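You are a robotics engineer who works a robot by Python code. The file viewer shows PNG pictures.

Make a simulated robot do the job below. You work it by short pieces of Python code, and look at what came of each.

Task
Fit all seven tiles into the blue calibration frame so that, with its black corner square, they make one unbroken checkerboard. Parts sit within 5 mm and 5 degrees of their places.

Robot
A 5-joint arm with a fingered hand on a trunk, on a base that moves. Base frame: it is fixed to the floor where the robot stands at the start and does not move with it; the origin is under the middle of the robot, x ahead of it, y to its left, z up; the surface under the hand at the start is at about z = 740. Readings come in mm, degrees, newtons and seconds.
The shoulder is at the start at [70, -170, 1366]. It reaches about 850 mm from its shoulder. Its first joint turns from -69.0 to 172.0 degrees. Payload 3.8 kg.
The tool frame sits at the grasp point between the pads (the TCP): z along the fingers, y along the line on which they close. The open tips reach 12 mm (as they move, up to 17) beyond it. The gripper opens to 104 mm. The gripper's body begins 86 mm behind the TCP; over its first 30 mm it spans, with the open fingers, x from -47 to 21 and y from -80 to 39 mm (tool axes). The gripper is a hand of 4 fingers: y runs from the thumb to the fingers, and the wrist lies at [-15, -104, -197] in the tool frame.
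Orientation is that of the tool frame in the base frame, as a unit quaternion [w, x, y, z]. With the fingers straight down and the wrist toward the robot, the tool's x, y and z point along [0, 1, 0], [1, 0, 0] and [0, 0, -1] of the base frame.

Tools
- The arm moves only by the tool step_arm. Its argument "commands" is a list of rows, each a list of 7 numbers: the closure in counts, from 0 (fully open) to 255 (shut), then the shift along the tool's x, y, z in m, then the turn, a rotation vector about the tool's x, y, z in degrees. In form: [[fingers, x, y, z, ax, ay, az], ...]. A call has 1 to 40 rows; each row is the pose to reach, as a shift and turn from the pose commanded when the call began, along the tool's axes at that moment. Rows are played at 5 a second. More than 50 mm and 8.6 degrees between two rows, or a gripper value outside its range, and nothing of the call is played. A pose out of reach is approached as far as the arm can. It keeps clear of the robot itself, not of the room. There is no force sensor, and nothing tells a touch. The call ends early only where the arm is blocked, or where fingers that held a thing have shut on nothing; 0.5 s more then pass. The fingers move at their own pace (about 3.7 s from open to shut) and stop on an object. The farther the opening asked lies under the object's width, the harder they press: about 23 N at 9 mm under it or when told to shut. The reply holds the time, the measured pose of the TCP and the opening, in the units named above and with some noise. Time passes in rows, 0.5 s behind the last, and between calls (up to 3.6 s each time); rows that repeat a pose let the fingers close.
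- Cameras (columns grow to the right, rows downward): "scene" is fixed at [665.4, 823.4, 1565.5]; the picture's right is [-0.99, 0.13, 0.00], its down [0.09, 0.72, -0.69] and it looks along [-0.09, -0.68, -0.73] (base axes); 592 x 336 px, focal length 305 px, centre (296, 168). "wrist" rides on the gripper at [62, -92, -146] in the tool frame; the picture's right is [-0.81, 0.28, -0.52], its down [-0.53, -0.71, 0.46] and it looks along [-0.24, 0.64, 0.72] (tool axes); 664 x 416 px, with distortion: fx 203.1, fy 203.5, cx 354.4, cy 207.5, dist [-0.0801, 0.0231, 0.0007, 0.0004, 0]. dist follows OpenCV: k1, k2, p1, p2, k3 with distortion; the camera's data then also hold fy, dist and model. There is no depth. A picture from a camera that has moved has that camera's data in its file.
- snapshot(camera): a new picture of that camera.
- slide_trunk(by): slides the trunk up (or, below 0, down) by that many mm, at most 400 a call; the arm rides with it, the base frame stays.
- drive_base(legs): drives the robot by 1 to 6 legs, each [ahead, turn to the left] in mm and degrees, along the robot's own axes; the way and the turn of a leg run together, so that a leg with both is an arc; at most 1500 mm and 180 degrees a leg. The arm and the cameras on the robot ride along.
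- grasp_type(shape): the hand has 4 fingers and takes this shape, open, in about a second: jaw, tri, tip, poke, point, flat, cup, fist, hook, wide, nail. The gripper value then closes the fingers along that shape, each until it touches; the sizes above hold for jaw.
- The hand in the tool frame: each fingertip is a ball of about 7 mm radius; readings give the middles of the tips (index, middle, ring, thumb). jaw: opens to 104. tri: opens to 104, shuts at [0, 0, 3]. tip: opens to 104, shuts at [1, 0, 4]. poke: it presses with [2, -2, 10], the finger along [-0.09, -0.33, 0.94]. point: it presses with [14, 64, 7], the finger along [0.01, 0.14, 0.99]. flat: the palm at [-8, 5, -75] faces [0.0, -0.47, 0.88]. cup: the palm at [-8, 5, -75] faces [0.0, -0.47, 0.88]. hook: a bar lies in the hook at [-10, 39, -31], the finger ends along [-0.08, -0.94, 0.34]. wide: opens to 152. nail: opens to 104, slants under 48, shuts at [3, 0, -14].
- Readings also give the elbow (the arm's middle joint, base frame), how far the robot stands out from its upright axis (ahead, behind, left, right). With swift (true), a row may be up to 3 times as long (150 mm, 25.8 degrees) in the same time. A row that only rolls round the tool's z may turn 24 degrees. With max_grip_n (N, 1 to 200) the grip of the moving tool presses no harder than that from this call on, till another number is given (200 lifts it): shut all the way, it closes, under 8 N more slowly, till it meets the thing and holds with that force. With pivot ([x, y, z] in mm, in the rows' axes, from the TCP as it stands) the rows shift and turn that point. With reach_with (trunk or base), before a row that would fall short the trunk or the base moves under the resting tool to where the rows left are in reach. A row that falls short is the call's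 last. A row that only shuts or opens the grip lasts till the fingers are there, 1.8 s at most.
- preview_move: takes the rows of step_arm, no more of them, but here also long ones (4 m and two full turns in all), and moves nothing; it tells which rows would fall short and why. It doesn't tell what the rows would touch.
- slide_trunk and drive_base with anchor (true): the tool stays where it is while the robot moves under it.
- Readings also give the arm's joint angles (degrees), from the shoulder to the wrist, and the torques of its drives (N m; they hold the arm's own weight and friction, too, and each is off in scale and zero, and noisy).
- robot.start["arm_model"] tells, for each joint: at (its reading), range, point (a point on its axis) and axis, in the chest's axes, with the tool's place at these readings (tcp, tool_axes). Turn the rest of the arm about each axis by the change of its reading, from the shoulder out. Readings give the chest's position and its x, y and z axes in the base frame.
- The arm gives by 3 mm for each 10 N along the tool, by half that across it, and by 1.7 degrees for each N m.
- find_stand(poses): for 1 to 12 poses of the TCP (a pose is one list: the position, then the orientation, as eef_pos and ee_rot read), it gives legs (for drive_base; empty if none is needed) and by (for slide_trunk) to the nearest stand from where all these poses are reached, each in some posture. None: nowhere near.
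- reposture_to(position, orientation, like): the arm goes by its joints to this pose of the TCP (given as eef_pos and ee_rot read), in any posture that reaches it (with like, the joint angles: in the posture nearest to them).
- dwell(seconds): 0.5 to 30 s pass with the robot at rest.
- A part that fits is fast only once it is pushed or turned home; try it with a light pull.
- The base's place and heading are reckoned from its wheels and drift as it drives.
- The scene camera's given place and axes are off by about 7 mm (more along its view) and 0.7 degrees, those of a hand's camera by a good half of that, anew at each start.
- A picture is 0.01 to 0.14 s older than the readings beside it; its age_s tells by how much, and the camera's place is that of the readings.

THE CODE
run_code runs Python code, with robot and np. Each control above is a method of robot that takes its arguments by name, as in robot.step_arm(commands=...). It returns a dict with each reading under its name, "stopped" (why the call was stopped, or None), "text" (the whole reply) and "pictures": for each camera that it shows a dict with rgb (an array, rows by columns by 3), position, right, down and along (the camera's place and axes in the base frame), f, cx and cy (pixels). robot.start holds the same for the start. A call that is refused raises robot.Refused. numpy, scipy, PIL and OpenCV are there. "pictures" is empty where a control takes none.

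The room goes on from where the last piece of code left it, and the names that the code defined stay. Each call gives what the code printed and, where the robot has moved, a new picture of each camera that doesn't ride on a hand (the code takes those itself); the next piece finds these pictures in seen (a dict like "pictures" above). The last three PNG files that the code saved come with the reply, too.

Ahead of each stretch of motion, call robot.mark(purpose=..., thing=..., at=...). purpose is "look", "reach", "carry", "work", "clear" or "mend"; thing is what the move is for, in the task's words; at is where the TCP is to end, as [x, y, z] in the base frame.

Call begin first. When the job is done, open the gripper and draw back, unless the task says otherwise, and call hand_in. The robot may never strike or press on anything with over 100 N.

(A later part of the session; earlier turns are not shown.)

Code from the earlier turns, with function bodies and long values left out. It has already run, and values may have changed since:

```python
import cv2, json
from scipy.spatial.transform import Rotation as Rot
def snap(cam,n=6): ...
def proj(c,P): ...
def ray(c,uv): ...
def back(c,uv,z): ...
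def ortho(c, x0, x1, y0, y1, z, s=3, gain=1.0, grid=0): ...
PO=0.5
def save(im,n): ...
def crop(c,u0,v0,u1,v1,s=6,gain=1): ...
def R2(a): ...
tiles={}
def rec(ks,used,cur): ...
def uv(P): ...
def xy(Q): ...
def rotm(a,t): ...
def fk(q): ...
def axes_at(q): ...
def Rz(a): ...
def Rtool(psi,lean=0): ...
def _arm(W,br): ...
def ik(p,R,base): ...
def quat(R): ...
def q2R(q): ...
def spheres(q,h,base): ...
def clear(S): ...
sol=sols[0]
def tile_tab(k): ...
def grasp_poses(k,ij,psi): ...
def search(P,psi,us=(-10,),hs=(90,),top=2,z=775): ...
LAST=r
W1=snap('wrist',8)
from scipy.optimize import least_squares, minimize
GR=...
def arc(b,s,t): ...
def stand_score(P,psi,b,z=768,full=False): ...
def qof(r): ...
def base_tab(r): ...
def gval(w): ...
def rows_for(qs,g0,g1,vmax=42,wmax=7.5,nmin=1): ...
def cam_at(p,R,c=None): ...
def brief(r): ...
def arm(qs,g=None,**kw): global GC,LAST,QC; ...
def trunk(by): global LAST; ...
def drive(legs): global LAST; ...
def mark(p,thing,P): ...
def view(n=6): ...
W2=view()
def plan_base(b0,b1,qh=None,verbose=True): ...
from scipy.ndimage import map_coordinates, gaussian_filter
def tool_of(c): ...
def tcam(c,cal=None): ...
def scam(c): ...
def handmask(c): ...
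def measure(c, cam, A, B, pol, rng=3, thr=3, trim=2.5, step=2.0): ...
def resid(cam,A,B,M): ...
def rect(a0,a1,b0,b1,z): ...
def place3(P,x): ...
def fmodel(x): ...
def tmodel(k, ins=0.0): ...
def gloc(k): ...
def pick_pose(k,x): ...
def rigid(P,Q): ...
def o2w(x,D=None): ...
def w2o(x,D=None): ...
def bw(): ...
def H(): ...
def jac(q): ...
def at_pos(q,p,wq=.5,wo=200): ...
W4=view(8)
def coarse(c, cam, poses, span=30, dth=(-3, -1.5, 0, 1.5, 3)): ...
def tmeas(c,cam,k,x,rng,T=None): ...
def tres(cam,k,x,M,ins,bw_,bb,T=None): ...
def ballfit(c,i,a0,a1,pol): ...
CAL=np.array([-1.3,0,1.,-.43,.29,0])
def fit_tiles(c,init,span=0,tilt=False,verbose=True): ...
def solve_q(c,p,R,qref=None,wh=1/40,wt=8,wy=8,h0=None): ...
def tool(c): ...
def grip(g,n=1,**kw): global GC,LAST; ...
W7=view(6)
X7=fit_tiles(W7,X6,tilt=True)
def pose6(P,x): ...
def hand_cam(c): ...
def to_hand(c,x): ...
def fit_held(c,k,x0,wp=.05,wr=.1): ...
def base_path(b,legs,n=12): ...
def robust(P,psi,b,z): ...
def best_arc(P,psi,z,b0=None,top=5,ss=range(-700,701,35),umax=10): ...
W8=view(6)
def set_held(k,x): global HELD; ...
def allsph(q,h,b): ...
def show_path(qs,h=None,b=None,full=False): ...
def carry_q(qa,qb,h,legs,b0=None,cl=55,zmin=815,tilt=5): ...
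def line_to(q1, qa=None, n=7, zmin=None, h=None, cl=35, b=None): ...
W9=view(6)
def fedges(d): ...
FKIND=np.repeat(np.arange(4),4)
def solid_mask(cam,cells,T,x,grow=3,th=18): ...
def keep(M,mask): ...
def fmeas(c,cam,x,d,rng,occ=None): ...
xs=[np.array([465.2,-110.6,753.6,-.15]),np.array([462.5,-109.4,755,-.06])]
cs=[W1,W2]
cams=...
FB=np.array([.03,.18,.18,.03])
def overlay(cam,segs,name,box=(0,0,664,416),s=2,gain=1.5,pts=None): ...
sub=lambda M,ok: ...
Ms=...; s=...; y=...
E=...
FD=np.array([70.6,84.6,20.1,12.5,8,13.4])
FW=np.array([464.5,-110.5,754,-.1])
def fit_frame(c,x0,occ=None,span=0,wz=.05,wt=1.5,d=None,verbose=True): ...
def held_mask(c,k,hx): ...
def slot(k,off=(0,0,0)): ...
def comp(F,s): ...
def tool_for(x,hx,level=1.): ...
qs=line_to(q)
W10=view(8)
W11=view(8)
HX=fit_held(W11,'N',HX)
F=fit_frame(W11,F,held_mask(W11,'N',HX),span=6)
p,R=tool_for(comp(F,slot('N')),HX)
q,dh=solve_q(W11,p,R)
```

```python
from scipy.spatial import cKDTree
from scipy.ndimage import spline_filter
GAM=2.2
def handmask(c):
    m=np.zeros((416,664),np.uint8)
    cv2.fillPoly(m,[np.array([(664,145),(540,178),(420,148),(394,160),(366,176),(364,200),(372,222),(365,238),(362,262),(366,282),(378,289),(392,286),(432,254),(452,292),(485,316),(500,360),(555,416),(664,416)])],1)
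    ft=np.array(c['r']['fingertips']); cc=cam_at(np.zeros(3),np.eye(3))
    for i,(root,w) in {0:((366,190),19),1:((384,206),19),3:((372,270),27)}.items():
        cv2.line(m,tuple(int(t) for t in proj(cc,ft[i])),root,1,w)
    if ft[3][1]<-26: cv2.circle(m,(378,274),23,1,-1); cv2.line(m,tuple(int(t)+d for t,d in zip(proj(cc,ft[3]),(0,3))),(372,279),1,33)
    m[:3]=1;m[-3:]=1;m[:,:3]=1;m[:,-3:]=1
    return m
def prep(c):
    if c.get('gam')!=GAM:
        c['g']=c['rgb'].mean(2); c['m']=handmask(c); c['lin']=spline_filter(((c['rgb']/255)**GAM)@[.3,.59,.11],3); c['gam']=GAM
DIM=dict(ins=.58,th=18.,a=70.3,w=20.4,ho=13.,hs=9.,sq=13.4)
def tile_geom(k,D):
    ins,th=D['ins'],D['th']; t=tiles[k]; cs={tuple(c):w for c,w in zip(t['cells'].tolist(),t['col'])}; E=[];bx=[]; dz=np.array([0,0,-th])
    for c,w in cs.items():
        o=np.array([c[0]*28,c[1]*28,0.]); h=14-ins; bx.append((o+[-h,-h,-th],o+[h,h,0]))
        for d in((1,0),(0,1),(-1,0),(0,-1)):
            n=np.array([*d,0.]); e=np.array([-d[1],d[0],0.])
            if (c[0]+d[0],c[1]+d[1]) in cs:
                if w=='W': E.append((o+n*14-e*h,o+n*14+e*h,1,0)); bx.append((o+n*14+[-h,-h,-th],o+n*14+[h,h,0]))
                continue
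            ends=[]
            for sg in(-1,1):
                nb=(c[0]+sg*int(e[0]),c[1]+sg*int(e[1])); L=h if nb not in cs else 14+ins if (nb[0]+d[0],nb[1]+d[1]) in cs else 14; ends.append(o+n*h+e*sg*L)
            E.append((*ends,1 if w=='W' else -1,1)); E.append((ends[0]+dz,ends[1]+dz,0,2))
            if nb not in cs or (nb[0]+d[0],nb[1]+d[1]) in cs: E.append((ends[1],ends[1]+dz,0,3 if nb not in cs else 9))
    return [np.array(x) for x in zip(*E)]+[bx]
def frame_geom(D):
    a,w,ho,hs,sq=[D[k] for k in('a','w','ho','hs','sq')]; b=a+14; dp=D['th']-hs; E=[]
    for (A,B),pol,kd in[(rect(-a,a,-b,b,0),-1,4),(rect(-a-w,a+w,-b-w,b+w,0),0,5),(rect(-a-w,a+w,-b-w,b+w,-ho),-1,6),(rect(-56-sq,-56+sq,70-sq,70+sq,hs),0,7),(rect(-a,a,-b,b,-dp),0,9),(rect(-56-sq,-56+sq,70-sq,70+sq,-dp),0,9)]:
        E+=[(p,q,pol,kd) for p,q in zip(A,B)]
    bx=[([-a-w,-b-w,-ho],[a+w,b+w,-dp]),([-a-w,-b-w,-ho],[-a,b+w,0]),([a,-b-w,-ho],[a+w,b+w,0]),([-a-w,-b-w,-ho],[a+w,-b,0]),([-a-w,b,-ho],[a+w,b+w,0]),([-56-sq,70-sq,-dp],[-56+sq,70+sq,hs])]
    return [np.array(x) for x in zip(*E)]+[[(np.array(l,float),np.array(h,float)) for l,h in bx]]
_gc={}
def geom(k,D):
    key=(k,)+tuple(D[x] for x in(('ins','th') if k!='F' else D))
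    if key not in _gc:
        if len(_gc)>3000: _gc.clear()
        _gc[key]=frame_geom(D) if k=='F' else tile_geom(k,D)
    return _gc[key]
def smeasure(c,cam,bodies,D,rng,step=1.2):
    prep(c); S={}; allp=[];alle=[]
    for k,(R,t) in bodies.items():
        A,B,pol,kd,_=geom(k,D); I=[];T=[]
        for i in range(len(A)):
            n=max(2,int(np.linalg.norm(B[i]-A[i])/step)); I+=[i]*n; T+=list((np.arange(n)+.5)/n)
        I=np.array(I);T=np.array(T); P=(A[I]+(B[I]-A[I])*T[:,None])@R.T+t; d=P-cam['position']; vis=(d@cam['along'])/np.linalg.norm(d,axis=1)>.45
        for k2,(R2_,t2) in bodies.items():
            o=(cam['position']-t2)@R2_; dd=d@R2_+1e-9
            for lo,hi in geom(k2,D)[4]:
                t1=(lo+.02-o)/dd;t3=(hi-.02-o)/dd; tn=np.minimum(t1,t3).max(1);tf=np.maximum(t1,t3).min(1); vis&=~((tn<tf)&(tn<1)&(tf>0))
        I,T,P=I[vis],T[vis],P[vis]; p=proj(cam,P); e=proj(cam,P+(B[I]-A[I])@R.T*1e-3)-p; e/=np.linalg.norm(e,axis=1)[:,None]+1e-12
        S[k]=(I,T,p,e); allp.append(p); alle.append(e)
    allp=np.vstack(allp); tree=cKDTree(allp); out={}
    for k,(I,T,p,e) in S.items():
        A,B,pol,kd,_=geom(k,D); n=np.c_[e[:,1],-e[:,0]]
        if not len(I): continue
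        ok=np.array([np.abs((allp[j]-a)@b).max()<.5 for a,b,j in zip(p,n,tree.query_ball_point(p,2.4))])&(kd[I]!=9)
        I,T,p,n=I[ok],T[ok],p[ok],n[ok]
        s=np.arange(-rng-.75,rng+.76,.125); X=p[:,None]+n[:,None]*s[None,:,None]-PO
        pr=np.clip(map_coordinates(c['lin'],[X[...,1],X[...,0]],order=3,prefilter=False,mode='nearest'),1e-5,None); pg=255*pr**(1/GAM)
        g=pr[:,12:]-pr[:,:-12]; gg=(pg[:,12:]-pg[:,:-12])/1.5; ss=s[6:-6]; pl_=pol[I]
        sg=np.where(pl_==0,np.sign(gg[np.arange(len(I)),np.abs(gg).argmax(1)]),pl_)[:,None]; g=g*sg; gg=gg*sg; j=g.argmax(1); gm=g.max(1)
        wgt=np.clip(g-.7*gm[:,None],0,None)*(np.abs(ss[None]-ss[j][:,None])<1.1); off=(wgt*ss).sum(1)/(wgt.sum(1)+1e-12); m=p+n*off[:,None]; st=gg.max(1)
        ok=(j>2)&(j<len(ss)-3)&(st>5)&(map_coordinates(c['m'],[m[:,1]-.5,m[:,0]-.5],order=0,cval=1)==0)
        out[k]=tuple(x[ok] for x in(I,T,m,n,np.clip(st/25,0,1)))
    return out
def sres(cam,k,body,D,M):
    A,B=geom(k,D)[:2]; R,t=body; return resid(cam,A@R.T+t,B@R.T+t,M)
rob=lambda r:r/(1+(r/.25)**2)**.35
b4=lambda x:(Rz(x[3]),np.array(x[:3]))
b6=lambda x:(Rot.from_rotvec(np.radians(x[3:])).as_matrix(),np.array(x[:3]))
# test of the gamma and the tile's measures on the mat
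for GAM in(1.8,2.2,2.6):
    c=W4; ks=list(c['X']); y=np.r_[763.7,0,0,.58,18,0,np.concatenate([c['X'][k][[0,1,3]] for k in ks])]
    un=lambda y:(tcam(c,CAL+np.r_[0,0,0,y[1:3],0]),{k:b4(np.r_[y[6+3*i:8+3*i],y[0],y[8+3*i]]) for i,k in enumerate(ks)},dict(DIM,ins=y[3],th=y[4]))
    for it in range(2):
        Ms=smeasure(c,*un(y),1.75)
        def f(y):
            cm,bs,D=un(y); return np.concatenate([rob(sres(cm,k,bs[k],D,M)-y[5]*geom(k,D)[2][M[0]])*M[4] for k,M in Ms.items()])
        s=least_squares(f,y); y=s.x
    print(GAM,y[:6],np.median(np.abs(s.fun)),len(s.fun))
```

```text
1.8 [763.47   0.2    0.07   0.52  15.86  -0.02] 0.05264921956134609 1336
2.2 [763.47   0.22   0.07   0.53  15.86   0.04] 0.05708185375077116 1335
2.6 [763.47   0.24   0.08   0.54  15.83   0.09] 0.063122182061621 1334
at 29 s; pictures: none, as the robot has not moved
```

```python
GAM=1.95; DIM['ins']=.52; DIM['th']=17
def sover(c,cam,bodies,D,Ms,name,box=(150,150,550,416),s=3,gain=1.6):
    im=crop(c,*box,s,gain).copy()
    for k,M in Ms.items():
        r_=sres(cam,k,bodies[k],D,M)
        for p,n,e in zip(M[2],M[3],r_):
            a=((p-box[:2])*s-.5); cv2.line(im,tuple(int(x) for x in np.round(a*16)),tuple(int(x) for x in np.round((a+n*e*10*s)*16)),(0,255,0) if abs(e)<.3 else(255,0,0),1,cv2.LINE_AA,4)
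    save(im,name)
cs=[W8,W9,W10,W11]; h0=to_hand(W7,X7['N'])
def pert(x0,l,y):
    R=Rot.from_rotvec(np.radians(y[3:]))*Rot.from_rotvec(np.radians(x0[3:])); return np.r_[pose6(l,x0)+y[:3]-R.apply(l),np.degrees(R.as_rotvec())]
l=np.r_[gloc('N')[0],0]; y=np.r_[17,0,0,0,0,1,0,.5,-1,0,-1,1,3.7,0,-1,0,-1,1.5,0,0,-1,0,-1,1.5,0]
for rng in(2,1.5,1.25,1.25):
    un=lambda y,i:(hand_cam(cs[i]),{'N':b6(pert(h0,l,y[1+6*i:7+6*i]))},dict(DIM,th=y[0]))
    Ms=[smeasure(c,*un(y,i),rng) for i,c in enumerate(cs)]
    def f(y):
        o=[]
        for i in range(4):
            cm,bs,D=un(y,i); o.append(rob(sres(cm,'N',bs['N'],D,Ms[i]['N']))*Ms[i]['N'][4])
        return np.concatenate(o)
    s=least_squares(f,y); y=s.x
print(y[0],'\n',y[1:].reshape(4,6),np.median(np.abs(s.fun)),len(s.fun))
sover(W11,*un(y,3),Ms[3],'o1.png',(280,190,430,340),6)
DIM['th']=y[0]; HX=pert(h0,l,y[19:25]); hxs={id(c):pert(h0,l,y[1+6*i:7+6*i]) for i,c in enumerate(cs)}
def held_body(c,hx,tl=(0,0)):
    # the held tile in the same axes as the (tilt-corrected) camera
    cm=tcam(c,CAL+np.r_[0,0,0,tl,0]); hc=hand_cam(c); M=np.stack([cm[k] for k in('right','down','along')],1)@np.stack([hc[k] for k in('right','down','along')]); R,t=b6(hx)
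    return M@R,M@(t-hc['position'])+cm['position']
cs=[W1,W2,W9,W10,W11]; keys=['a','w','ho','hs','sq']
y=np.r_[70.3,20.4,13,9,13.4,464.5,-110.6,754.5,-.1,.5,0,463,-110,755,-.1,0,0,np.concatenate([np.r_[c['F'],c['Ft']] for c in cs[2:]])]
def un(y,i):
    c=cs[i]; z=y[5+6*i:11+6*i]; bs={'F':b4(z[:4])}
    if id(c) in hxs: bs['N']=held_body(c,hxs[id(c)],z[4:])
    return tcam(c,CAL+np.r_[0,0,0,z[4:],0]),bs,dict(DIM,**dict(zip(keys,y[:5])))
for rng in(3,2,1.5,1.25):
    Ms=[smeasure(c,*un(y,i),rng) for i,c in enumerate(cs)]
    def f(y):
        o=[[(y[0]-70.5)*5,(y[4]-13.5)*3],(y[7::6]-754)*.3,y[9::6]*2,y[10::6]*2]
        for i in range(len(cs)):
            cm,bs,D=un(y,i); o.append(rob(sres(cm,'F',bs['F'],D,Ms[i]['F']))*Ms[i]['F'][4])
        return np.concatenate(o)
    s=least_squares(f,y); y=s.x
print(y[:5],'\n',y[5:].reshape(-1,6),np.median(np.abs(s.fun)))
for i in range(len(cs)):
    cm,bs,D=un(y,i); M=Ms[i]['F']; rr=sres(cm,'F',bs['F'],D,M); print({int(e):(int((M[0]==e).sum()),round(float(np.median(rr[M[0]==e])),2)) for e in np.unique(M[0])})
sover(W11,*un(y,4),Ms[4],'o2.png'); sover(W10,*un(y,3),Ms[3],'o3.png'); yF=y
```

```text
15.750601880066236 
 [[ 0.21 -0.2  -0.32 -0.15  1.26 -0.1 ]
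 [ 0.55 -0.9  -0.38 -1.34  1.07  3.68]
 [-0.17 -0.8  -0.36 -0.8   1.74 -0.12]
 [-0.23 -0.75 -0.31 -0.86  1.67 -0.08]] 0.05658577717615787 918
[70.56 20.73 15.45 13.77 13.5 ] 
 [[ 468.36 -109.16  755.04    0.04    0.08   -0.01]
 [ 462.88 -110.51  755.71   -0.09    0.07   -0.14]
 [ 466.95 -124.96  755.29   -0.96    0.18    0.13]
 [ 468.37 -121.61  755.03   -0.87    0.04    0.32]
 [ 464.51 -122.89  755.73   -0.95    0.11    0.07]] 0.05163060399063778
{0: (108, -0.18), 1: (126, 0.8), 2: (89, -0.17), 4: (115, 0.02), 6: (148, 0.01), 7: (116, 0.0), 14: (20, -0.03)}
{0: (113, 0.04), 4: (8, -0.17), 5: (67, -0.01), 7: (85, -0.04), 11: (4, -0.25)}
{2: (6, 0.12), 4: (13, -0.03), 5: (164, -0.0), 6: (102, -0.01), 10: (110, -0.01)}
{2: (89, 0.05), 4: (78, -0.01), 5: (18, 0.92), 6: (149, -0.04), 7: (23, 0.01), 12: (7, 0.59)}
{2: (81, 0.02), 4: (99, 0.0), 5: (61, -0.01), 6: (140, -0.02)}
at 29 s; pictures: o1.png, o2.png, o3.png
```

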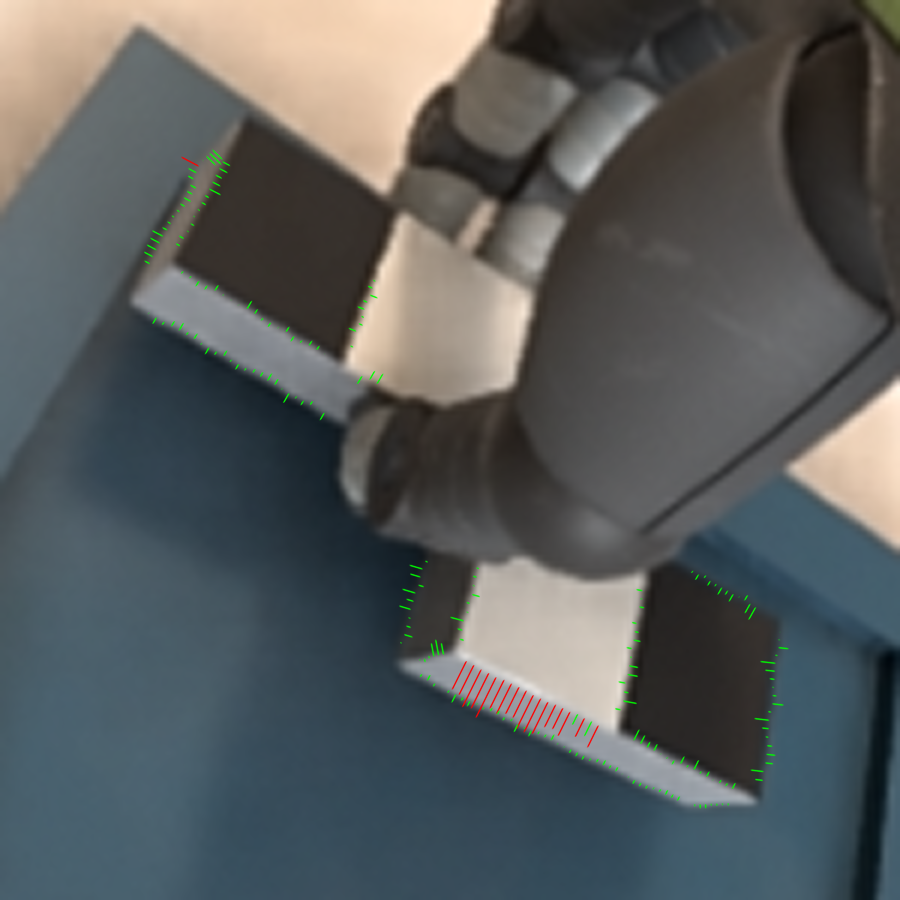

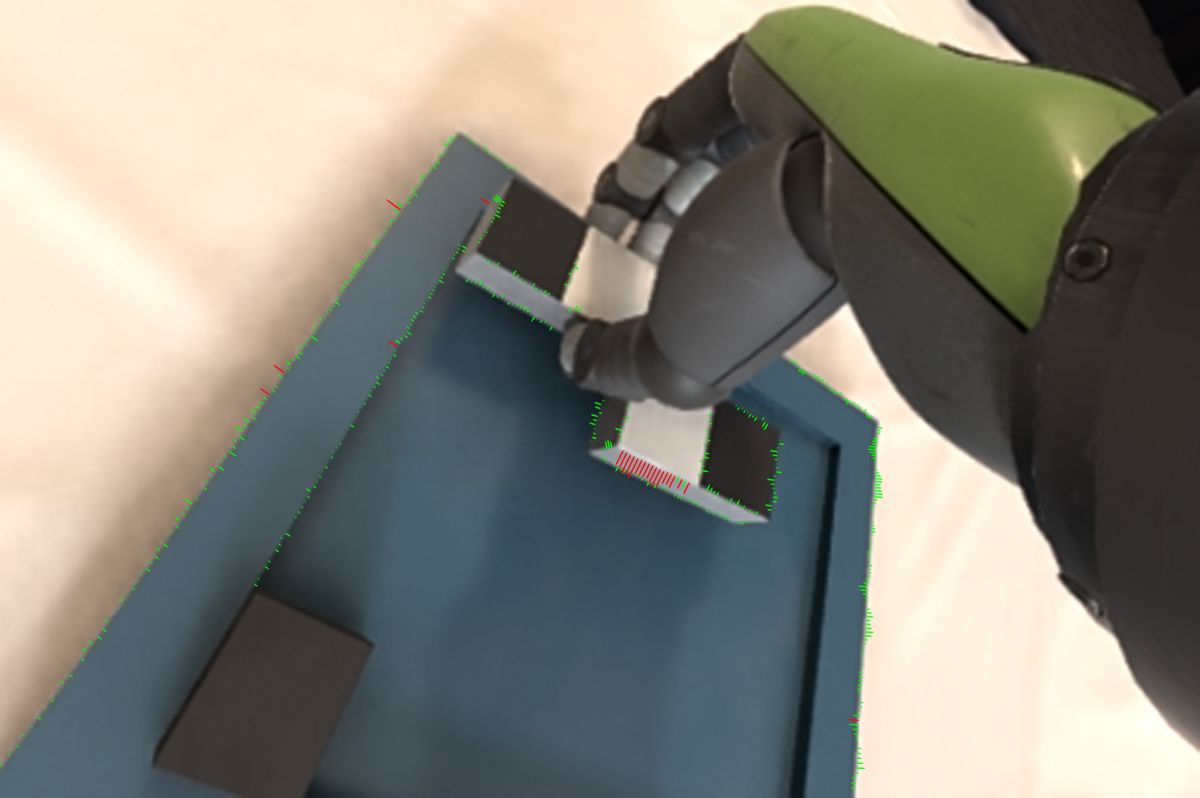

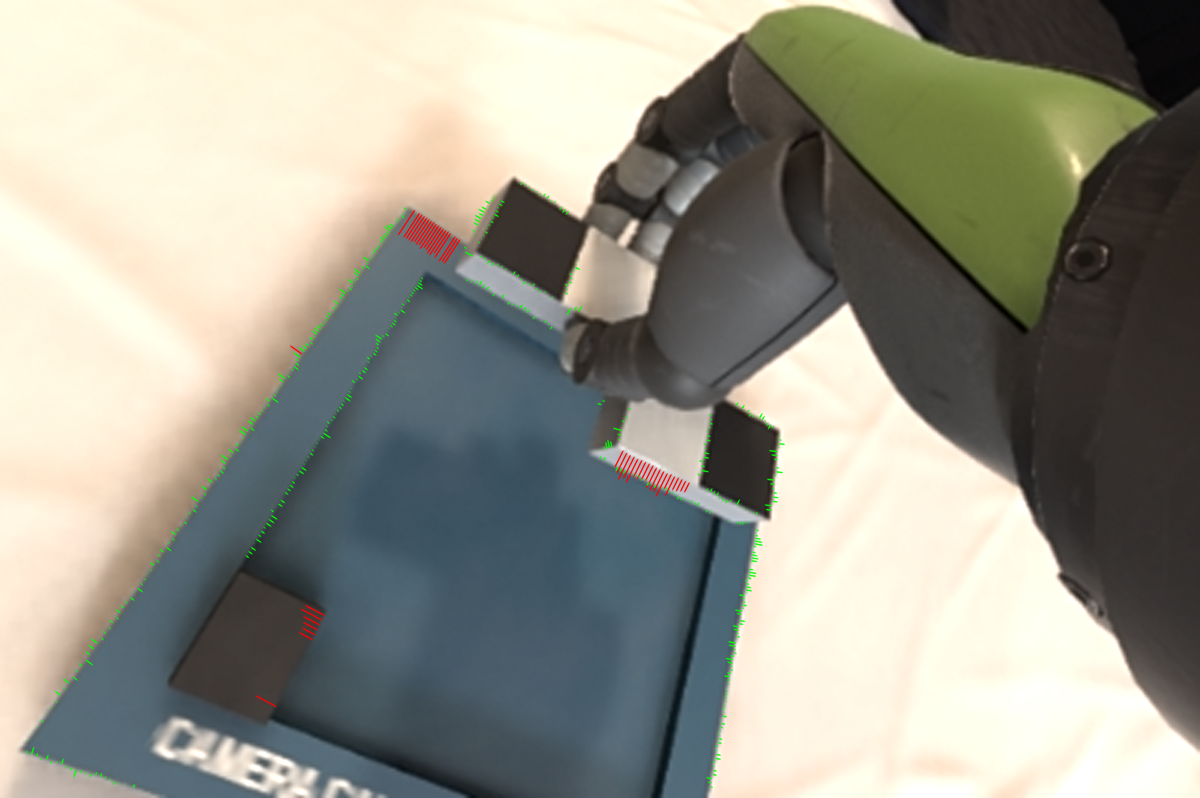

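```python
DIM=dict(ins=.52,th=16.,a=70.3,b=84.5,w=20.4,wb=20.4,ho=14.,hs=8.,sq=13.5,dp=8.,su=-56.,sv=70.)
def frame_geom(D):
    a,b,w,wb,ho,hs,sq,dp,su,sv=[D[k] for k in('a','b','w','wb','ho','hs','sq','dp','su','sv')]; E=[]
    for (A,B),pol,kd in[(rect(-a,a,-b,b,0),-1,4),(rect(-a-w,a+w,-b-wb,b+wb,0),0,5),(rect(-a-w,a+w,-b-wb,b+wb,-ho),-1,6),(rect(su-sq,su+sq,sv-sq,sv+sq,hs),0,7),(rect(-a,a,-b,b,-dp),1,8),(rect(su-sq,su+sq,sv-sq,sv+sq,-dp),0,9)]:
        E+=[(p,q,pol,kd) for p,q in zip(A,B)]
    bx=[([-a-w,-b-wb,-ho],[a+w,b+wb,-dp]),([-a-w,-b-wb,-ho],[-a,b+wb,0]),([a,-b-wb,-ho],[a+w,b+wb,0]),([-a-w,-b-wb,-ho],[a+w,-b,0]),([-a-w,b,-ho],[a+w,b+wb,0]),([su-sq,sv-sq,-dp],[su+sq,sv+sq,hs])]
    return [np.array(x) for x in zip(*E)]+[[(np.array(l,float),np.array(h,float)) for l,h in bx]]
_gc.clear(); keys=['a','b','w','wb','ho','hs','dp']; nk=len(keys)
y=np.r_[[DIM[k] for k in keys],464.6,-110.6,754.5,-.1,.5,0,463,-110.5,755,-.1,0,0,467,-124.5,755,-.96,.2,.1,467,-120.5,755,-.9,0,.5,464.5,-122.9,755.7,-.95,.1,.07]
def un(y,i):
    c=cs[i]; z=y[nk+6*i:nk+6+6*i]; bs={'F':b4(z[:4])}
    if id(c) in hxs: bs['N']=held_body(c,hxs[id(c)],z[4:])
    return tcam(c,CAL+np.r_[0,0,0,z[4:],0]),bs,dict(DIM,**dict(zip(keys,y[:nk])))
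for rng in(3,2.5,2,1.5):
    Ms=[smeasure(c,*un(y,i),rng) for i,c in enumerate(cs)]
    def f(y):
        o=[[(y[1]-84.5)*20,(y[5]-8)*.1],(y[nk+2::6]-754)*.1,y[nk+4::6]*1,y[nk+5::6]*1]
        for i in range(len(cs)):
            cm,bs,D=un(y,i); o.append(rob(sres(cm,'F',bs['F'],D,Ms[i]['F']))*Ms[i]['F'][4])
        return np.concatenate(o)
    s=least_squares(f,y); y=s.x
print(y[:nk],'\n',y[nk:].reshape(-1,6),np.median(np.abs(s.fun)))
for i in range(len(cs)):
    cm,bs,D=un(y,i); M=Ms[i]['F']; rr=sres(cm,'F',bs['F'],D,M); print({int(e):(int((M[0]==e).sum()),round(float(np.median(rr[M[0]==e])),2)) for e in np.unique(M[0])})
sover(W11,*un(y,4),Ms[4],'o2.png'); sover(W10,*un(y,3),Ms[3],'o3.png'); sover(W1,*un(y,0),Ms[0],'o1.png',(50,220,330,416),4); yF=y
```

```text
[70.69 84.5  19.53 20.75 15.26 10.54  6.19] 
 [[ 466.88 -109.9   755.03    0.02    0.16   -0.08]
 [ 461.09 -111.33  758.18   -0.03   -0.02   -0.25]
 [ 466.35 -124.34  756.44   -0.81    0.2    -0.04]
 [ 467.08 -122.52  755.95   -0.85    0.16    0.09]
 [ 465.36 -122.86  755.79   -0.95    0.15    0.07]] 0.04760444999870226
{4: (113, -0.0), 5: (169, -0.01), 6: (146, -0.0), 7: (116, -0.0), 14: (20, -0.65), 15: (12, -0.9)}
{0: (109, -0.06), 1: (52, -0.06), 4: (136, -0.07), 5: (66, 0.01), 7: (85, -0.04), 8: (127, 0.41), 11: (6, -0.81), 17: (7, 0.17)}
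{1: (70, 0.18), 2: (3, 0.04), 4: (13, 0.02), 5: (164, -0.01), 6: (101, 0.02), 10: (109, -0.0), 17: (4, 0.35)}
{0: (77, 0.01), 2: (88, -0.01), 4: (78, -0.01), 5: (21, -0.0), 6: (147, -0.01), 7: (23, -0.03), 12: (7, 0.12), 15: (10, -0.94), 16: (79, 0.02)}
{0: (86, 0.01), 1: (31, 0.15), 2: (80, -0.0), 4: (98, 0.01), 5: (61, -0.01), 6: (139, -0.01), 12: (5, 0.28), 13: (1, -1.02), 14: (3, -1.25), 16: (87, -0.01)}
at 29 s; pictures: o2.png, o3.png, o1.png
```

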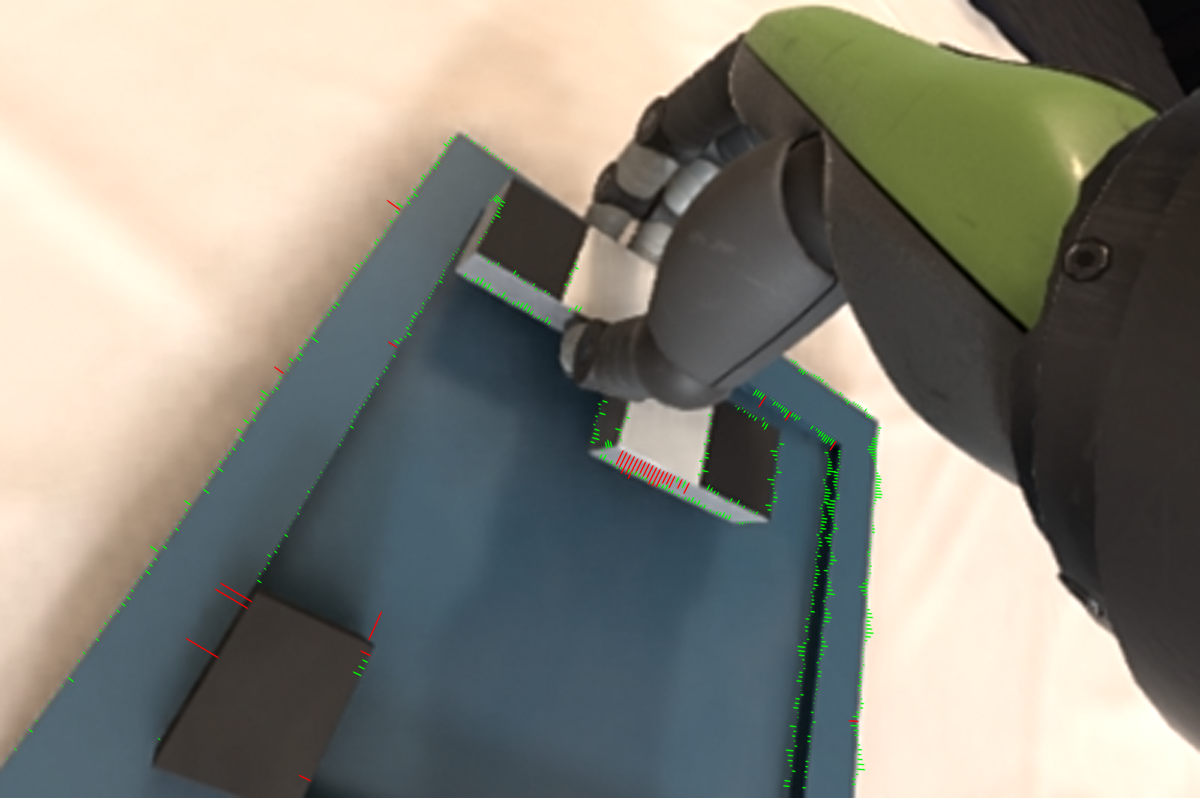

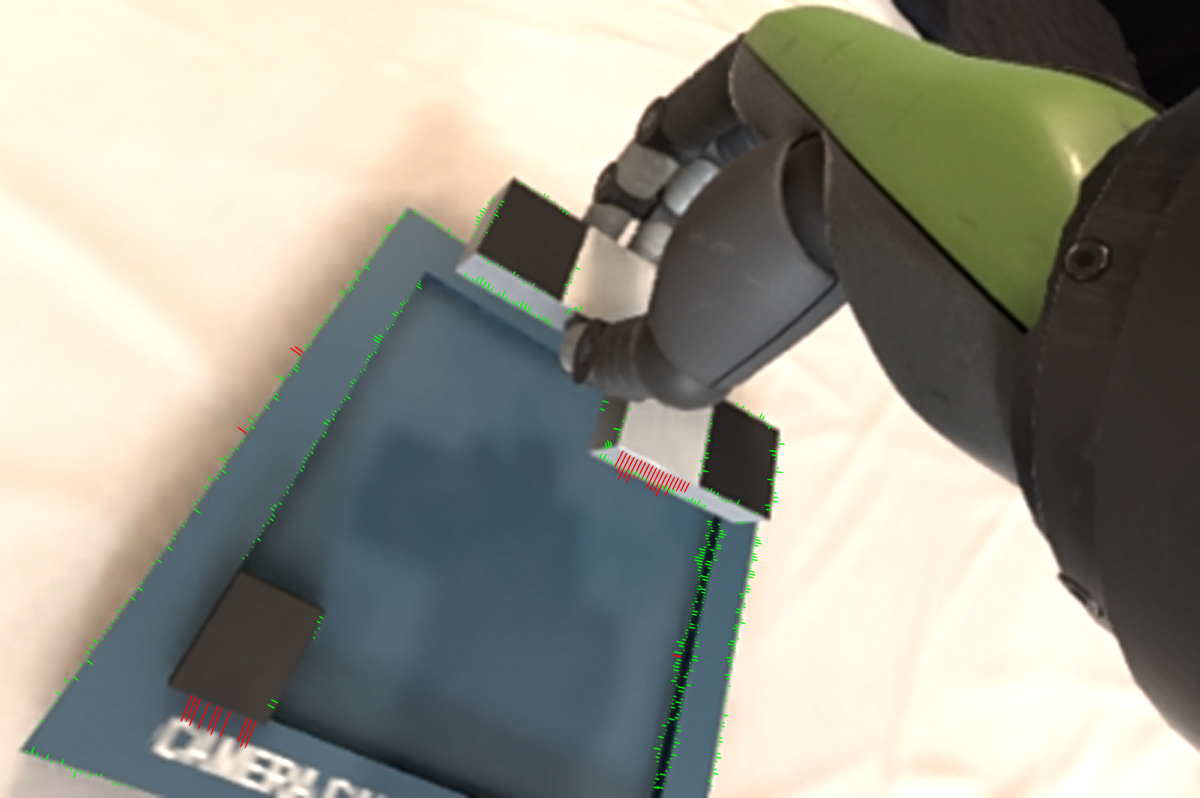

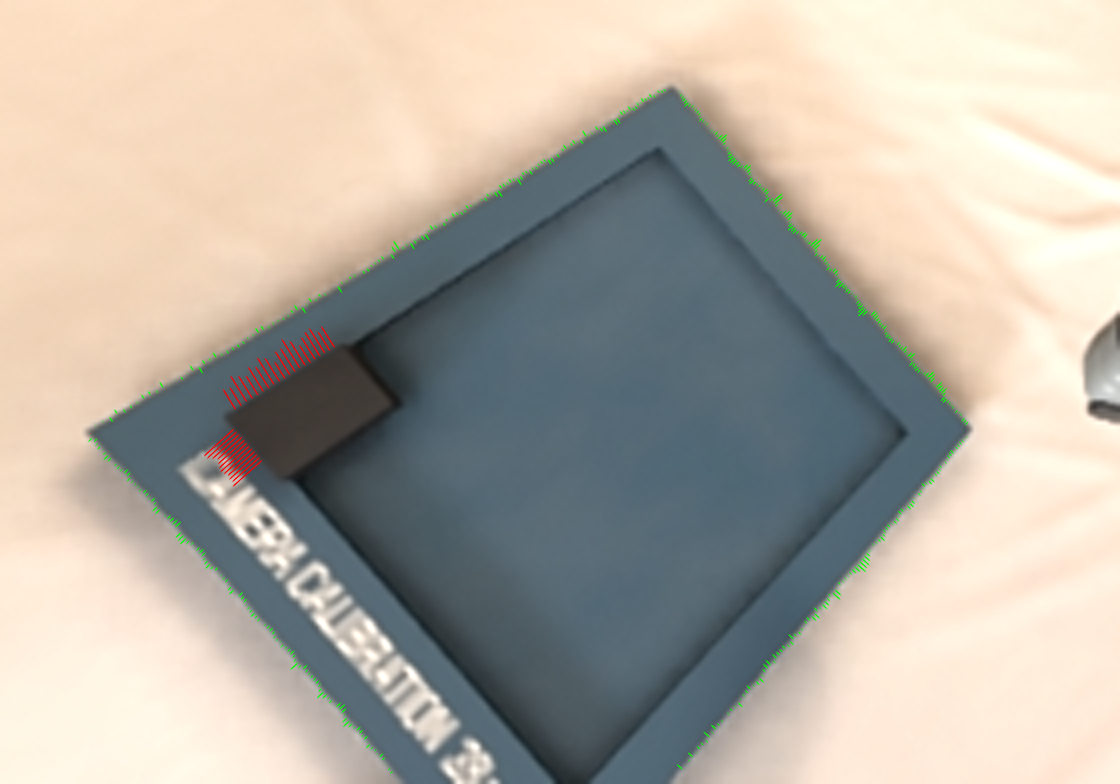

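```python
def fortho(c,cam,F,z,s=4,box=(-100,100,-115,115),gain=2.):
    xs=box[1]-(np.arange(int((box[1]-box[0])*s))+.5)/s; ys=box[3]-(np.arange(int((box[3]-box[2])*s))+.5)/s
    X,Y=np.meshgrid(xs,ys,indexing='ij'); p=proj(cam,place3(np.stack([X,Y,np.full_like(X,z)],-1),F)).astype(np.float32)-PO
    return np.clip(cv2.remap(c['rgb'].astype(np.float32),p[...,0],p[...,1],cv2.INTER_CUBIC)*gain,0,255).astype(np.uint8)
ims=[]
for i in(0,1,3,4):
    cm,bs,D=un(yF,i); F_=yF[nk+6*i:nk+4+6*i]; ims.append(fortho(cs[i],cm,F_,0,3))
    for nm,ax,sg,rg in(('far',0,1,{0:(-70,70),1:(-75,-20),3:(62,78),4:(-75,-50)}),('near',0,-1,{0:(-50,40),1:(-75,-10),3:(5,40),4:None}),('left',1,1,{0:(-30,60),1:None,3:(-30,60),4:(-30,30)}),('right',1,-1,{0:(-50,60),1:(-60,60),3:(-30,30),4:(-30,60)})):
        if rg[i] is None: continue
        s_=np.arange(-8,28,.1)+(70,84)[ax]; t=np.linspace(*rg[i],60); P=np.zeros((len(s_),60,3)); P[...,ax]=sg*s_[:,None]; P[...,1-ax]=t
        p=proj(cm,place3(P,F_))-PO; pr=map_coordinates(cs[i]['lin'],[p[...,1],p[...,0]],order=3,prefilter=False).mean(1); g=np.gradient(pr)/(pr+.02)*100; ag=np.abs(np.gradient(pr))
        pk=[j for j in range(1,len(g)-1) if ag[j]>ag[j-1] and ag[j]>=ag[j+1] and abs(g[j])>.6]
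        print(i,nm,[(round(float(s_[j]),1),round(float(g[j]),1)) for j in pk])
save(np.vstack([np.hstack(ims[:2]),np.hstack(ims[2:])]),'o1.png')
```

```text
0 far [(70.4, 1.7), (90.2, 2.1), (97.2, 0.7)]
0 near [(65.6, -1.1), (66.7, -1.2), (69.1, -3.3), (70.5, 9.6), (75.2, -0.8), (76.6, 10.3), (77.9, -2.6), (79.6, 0.8), (80.7, 0.7), (82.6, 1.8), (83.7, -11.0), (85.0, 0.8), (85.8, -0.6), (86.6, -0.7), (87.4, -0.7), (88.3, -0.8), (89.1, -1.2), (90.2, 8.8), (91.5, -0.8), (95.5, 0.6), (96.3, 0.7), (97.1, 0.9), (97.6, 0.9)]
0 left [(82.2, -2.0), (84.7, 3.4), (105.2, 3.5)]
0 right [(82.3, -1.1), (84.7, 2.8), (105.2, 4.2)]
1 far [(64.6, -0.9), (70.7, 5.0), (72.2, -0.7), (77.4, -0.7), (82.5, -0.8), (87.7, -1.1), (90.3, 5.2), (92.7, -0.9), (97.8, -0.7)]
1 near [(67.9, 3.4), (73.8, 8.3), (75.7, 0.9), (76.8, -0.7), (79.6, 1.1), (80.8, -8.7), (82.3, 0.7), (87.4, 1.4), (88.7, -0.6), (90.2, 3.3), (94.2, 0.8)]
1 right [(80.8, -0.6), (84.5, 3.3), (105.3, 2.2), (111.2, 1.4)]
3 far [(63.0, -0.8), (70.4, 2.9), (77.3, 3.6), (89.4, -3.4)]
3 near [(64.7, -0.7), (66.8, -1.8), (69.3, -2.4), (70.4, 12.3), (74.7, -1.2), (75.0, -1.3), (75.3, -1.8), (75.6, -1.4), (76.4, 9.9), (76.7, 7.7), (77.5, -1.9), (77.8, -4.2), (78.1, -4.8), (78.4, -4.5), (78.8, -3.2), (79.1, -1.4), (79.4, -1.2), (79.7, -1.6), (80.0, -2.7), (80.3, -3.6), (80.6, -1.4), (80.9, 2.8), (81.1, 2.1), (81.6, -7.8), (81.9, -13.0), (82.2, -8.7), (82.6, -9.7), (82.9, -16.8), (83.2, -14.0)]
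3 left [(84.5, 2.6), (105.2, 3.5)]
3 right [(79.7, -3.2), (84.5, 5.1), (102.3, -0.7), (105.2, 5.9)]
4 far [(67.0, 0.8), (70.5, 1.4), (90.3, 5.0)]
4 left [(84.5, 4.1), (105.2, 4.3), (108.3, 0.6)]
4 right [(78.1, -3.1), (84.5, 5.1), (105.3, 6.0)]
at 29 s; pictures: o1.png
```

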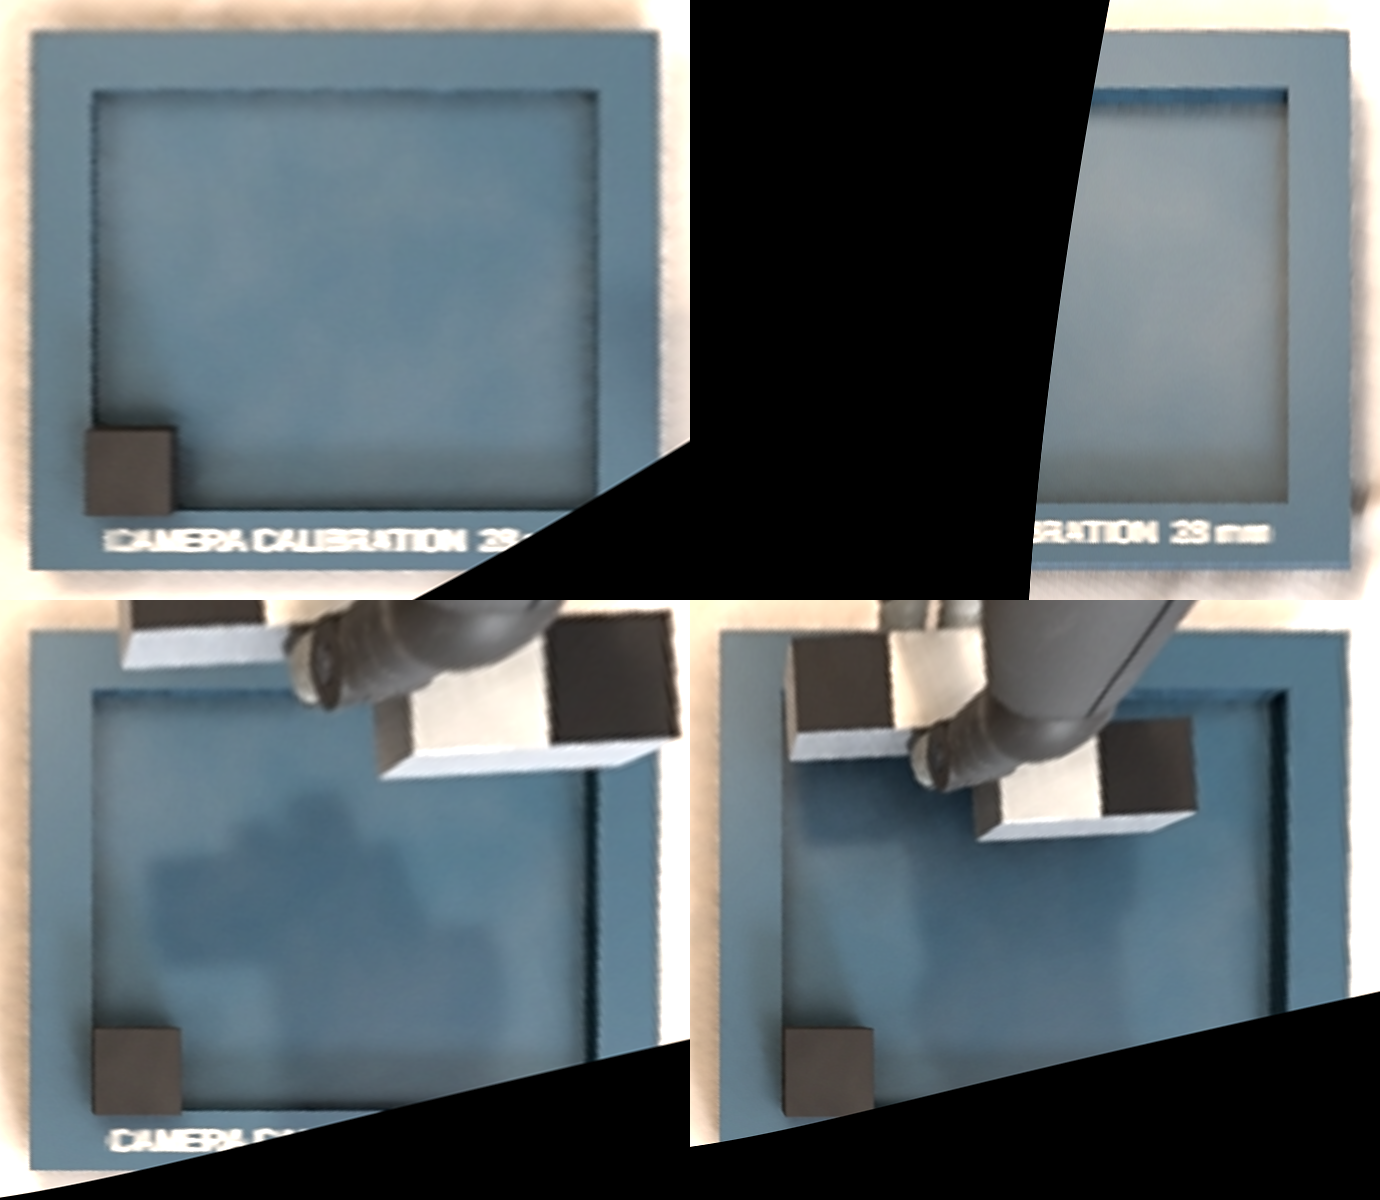

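```python
DIM=dict(ins=.52,th=15.85,a=70.4,b=84.4,w=19.7,wb=20.7,ho=14.,hs=10.,sq=13.9,dp=6.1,su=-56.4,sv=70.4); _gc.clear()
FD=np.array([70.3,84.7,20.1,14,10,13.9])
PLACED={}
def cen(k): return np.r_[tiles[k]['cells'].mean(0)*28,0]
def slot(k,off=(0,0,0),dz=0):
    r,i,j,_=sol[k]; o=np.array([i*28-56,j*28-70.]); g=o+R2(90*r)@cen(k)[:2]
    return np.array([*(g+R2(off[2])@(o-g)+off[:2]),DIM['hs']+dz,90*r+off[2]])
def clean(Ms,held=None):
    out={}
    for k,M in Ms.items():
        A,B,pol,kd,_=geom(k,DIM); kk=kd[M[0]]
        if k=='F': ok=np.isin(kk,(4,5,6)); w=np.where(kk==6,.3,1)
        else: ok=((kk<2)|(k==held))&~((kk==1)&(pol[M[0]]==1)&(M[4]<.8)); w=np.ones(len(kk))
        out[k]=sub((*M[:4],M[4]*w),ok)
    return out
def fit_held(c,k,x0,verbose=True):
    cam=hand_cam(c); l=np.r_[gloc(k)[0],0]; best=None
    for a in(0,-3.5,3.5):
        y=np.r_[0,0,0,0,0,a]
        for rng in(3,2,1.5,1.25):
            M=clean(smeasure(c,cam,{k:b6(pert(x0,l,y))},DIM,rng),k)[k]
            s=least_squares(lambda y:np.r_[rob(sres(cam,k,b6(pert(x0,l,y)),DIM,M))*M[4],y*([.02,.02,1,1,.5,.01] if rng>2 else .02)],y); y=s.x
        sc=(M[4]*np.exp(-(sres(cam,k,b6(pert(x0,l,y)),DIM,M)/.25)**2)).sum()
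        if best is None or sc>best[0]+.5: best=(sc,y,M,s)
    sc,y,M,s=best; x=pert(x0,l,y)
    if verbose: print('held: grip pt',pose6(l,x),'change',y,'n %d fit %.2f'%(len(M[0]),sc/M[4].sum()),'sd',.1*np.sqrt(np.diag(np.linalg.inv(s.jac.T@s.jac))))
    return x
def fit_board(c,F0_,held=None,hx=None,wp=3,free=(),verbose=True,img=None,wt=1.):
    ks=list(PLACED); y=np.r_[F0_,.1,0,0,np.concatenate([PLACED[k] for k in ks]+[[]])]; y0=y.copy()
    def un(y):
        bs={'F':b4(y[:4])}
        for i,k in enumerate(ks): bs[k]=b4(comp(y[:4],slot(k,y[7+3*i:10+3*i],y[6])))
        if held: bs[held]=held_body(c,hx,y[4:6])
        return tcam(c,CAL+np.r_[0,0,0,y[4:6],0]),bs,DIM
    W=np.r_[.002,.002,.05,.002,wt,wt,3,np.concatenate([[.02 if k in free else wp]*3 for k in ks]+[[]])]
    for rng in(3,2,1.5,1.25):
        Ms=clean(smeasure(c,*un(y),rng),held)
        def f(y):
            cm,bs,D=un(y); return np.concatenate([rob(sres(cm,k,bs[k],D,M))*M[4] for k,M in Ms.items() if k!=held]+[(y-y0)*W*(3 if rng>2 else 1)])
        s=least_squares(f,y); y=s.x
    cm,bs,D=un(y); c['F']=y[:4]; c['Ft']=y[4:6]; c['Fcam']=cm; c['bs']=bs; c['P']={k:y[7+3*i:10+3*i] for i,k in enumerate(ks)}; c['Ms']=Ms
    if verbose:
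        q_={k:'%d/%.2f'%(len(M[0]),(M[4]*np.exp(-(sres(cm,k,bs[k],D,M)/.25)**2)).sum()/(M[4].sum()+1e-9)) for k,M in Ms.items()}
        print('frame',y[:7],q_,c['P'])
    if img: sover(c,cm,bs,D,Ms,img,(110,116,560,416),3)
    return y[:4]
def rel(c,k):
    R,t=c['bs'][k]; RF,tF=c['bs']['F']; R,t=RF.T@R,RF.T@(t-tF); R0,t0=b4(slot(k)); g=cen(k)-[0,0,16]
    d=R@g+t-(R0@g+t0); a=np.degrees(Rot.from_matrix(R@R0.T).as_rotvec())
    A=geom(k,DIM)[0]; lo=(A@R.T+t)[:,2].min()+6
    print('  %s off its place: du %.2f dv %.2f yaw %.2f | height %.1f (lowest %.1f) tilt'%(k,d[0],d[1],a[2],d[2],lo),a[:2]); return np.r_[d[:2],a[2],d[2],a[:2]]
def look(k,span=0,img='o1.png',c=None):
    global HX,F,WV,E
    WV=c or view(8); HX=fit_held(WV,k,HX); set_held(k,HX)
    if span: F=fit_frame(WV,F,held_mask(WV,k,HX),span=span,verbose=False,wz=.5)
    F=fit_board(WV,F,k,HX,img=img); E=rel(WV,k); return E
def aim(k,off,**kw):
    # the posture that brings the held tile to its place plus off; and the trunk's way down
    c=WV; Rh,th=c['bs'][k]; Rt,tt=b4(comp(F,slot(k,off))); p0,R0=c['tool']; M=Rt@Rh.T
    return solve_q(c,M@(p0-th)+tt,M@R0,**kw)
look('N',c=W10); look('N',c=W11,span=4)
q,dh=aim('N',(0,0,0),wt=3)
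```

```text
held: grip pt [-0.06 -1.28 -2.86] change [ 0.04 -0.01 -0.03  0.03  0.04 -0.03] n 235 fit 0.89 sd [0.02 0.03 0.05 0.06 0.04 0.02]
frame [ 466.97 -122.36  756.26   -0.85    0.17    0.09    0.  ] {'F': '434/0.86', 'N': '224/0.88'} {}
  N off its place: du 1.69 dv 0.04 yaw 3.46 | height 82.2 (lowest 81.7) tilt [0.73 0.71]
held: grip pt [-0.12 -1.22 -2.8 ] change [-0.06  0.05  0.06 -0.05 -0.08  0.05] n 231 fit 0.87 sd [0.03 0.04 0.07 0.07 0.05 0.03]
frame [ 465.35 -122.76  756.07   -0.94    0.14    0.06    0.  ] {'F': '497/0.86', 'N': '218/0.87'} {}
  N off its place: du 1.27 dv -0.08 yaw 3.32 | height 17.8 (lowest 17.5) tilt [0.51 0.52]
q [-51.18  64.68  53.42   5.47 104.1 ] dq [ 0.07 -0.36  1.64 -4.07  2.05] trunk -13.9 left over mm [ 0. -0. -0.] deg [ 0.  0. -0.]
at 29 s; pictures: o1.png
```

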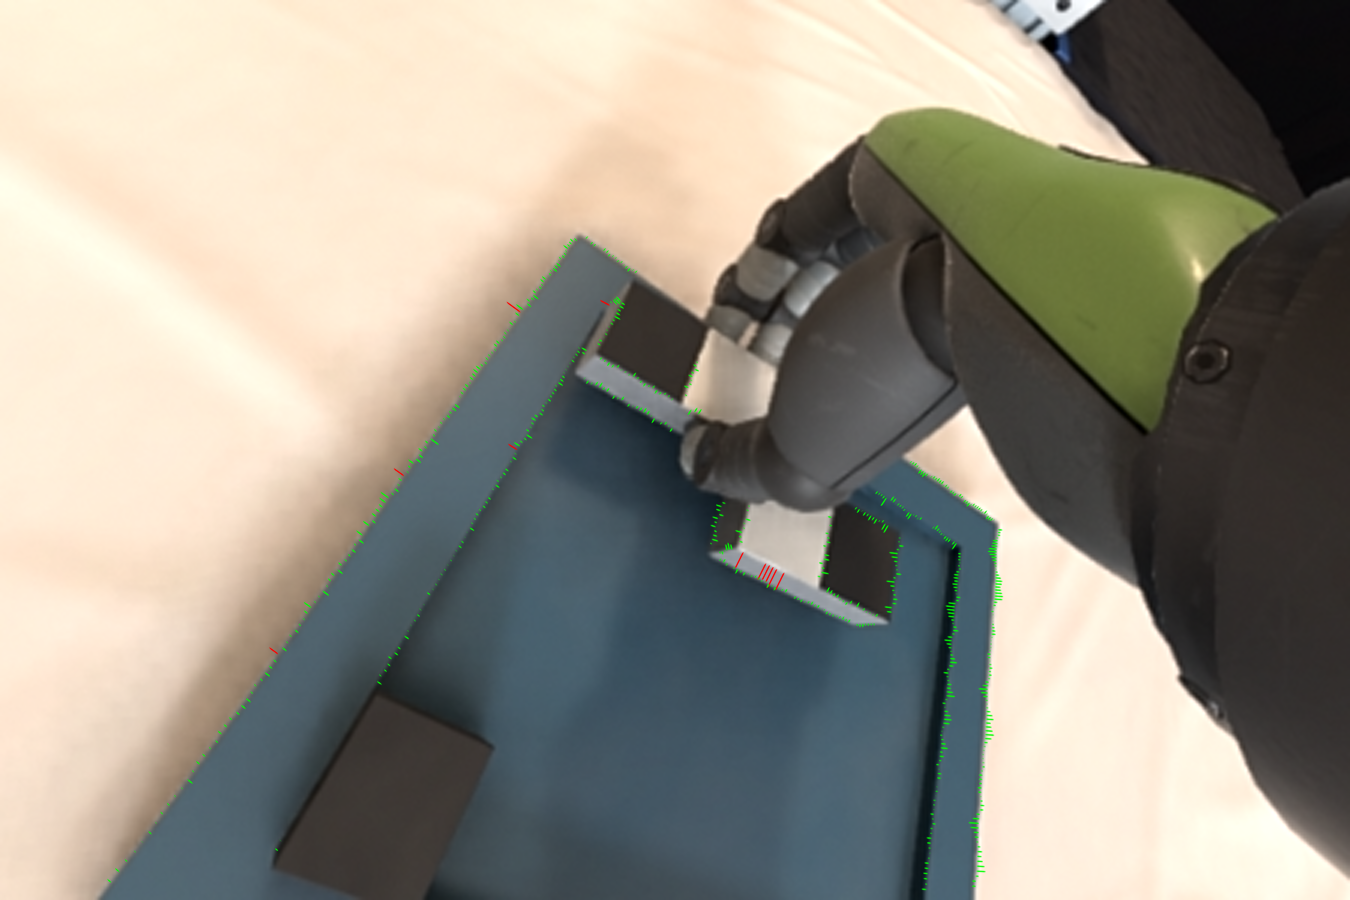

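```python
q,dh=aim('N',(-.1,-.1,0),wt=3)
r=arm([q],nmin=2); look('N'); print(LAST['fingertips'])
```

```text
q [-51.16  64.66  53.4    5.49 104.08] dq [ 0.08 -0.39  1.61 -4.05  2.02] trunk -13.8 left over mm [ 0. -0. -0.] deg [ 0.  0. -0.]
t 29.3 stop None | tcp uvz [524.2 -80.1 776.7] psi -1.7 tilt [-1.49 -0.86] w 21.7 q [-51.3  64.7  53.3   5.9 104.2] h 1305.8 base [-89.3 317.2  48. ]
held: grip pt [-0.07 -1.32 -3.  ] change [ 0.05 -0.1  -0.2  -0.12  0.18 -0.07] n 239 fit 0.84 sd [0.03 0.04 0.07 0.07 0.05 0.03]
frame [ 466.66 -122.69  756.79   -0.81    0.35   -0.07    0.  ] {'F': '645/0.80', 'N': '224/0.83'} {}
  N off its place: du 0.67 dv 0.20 yaw 0.03 | height 13.6 (lowest 13.6) tilt [ 0.24 -0.02]
[[9.3, 15.1, 3.8], [-9.2, 16.1, 3.5], [-25.2, -4.8, -65.1], [0.1, -22.9, 3.5]]
at 29 s; pictures: scene, o1.png
```

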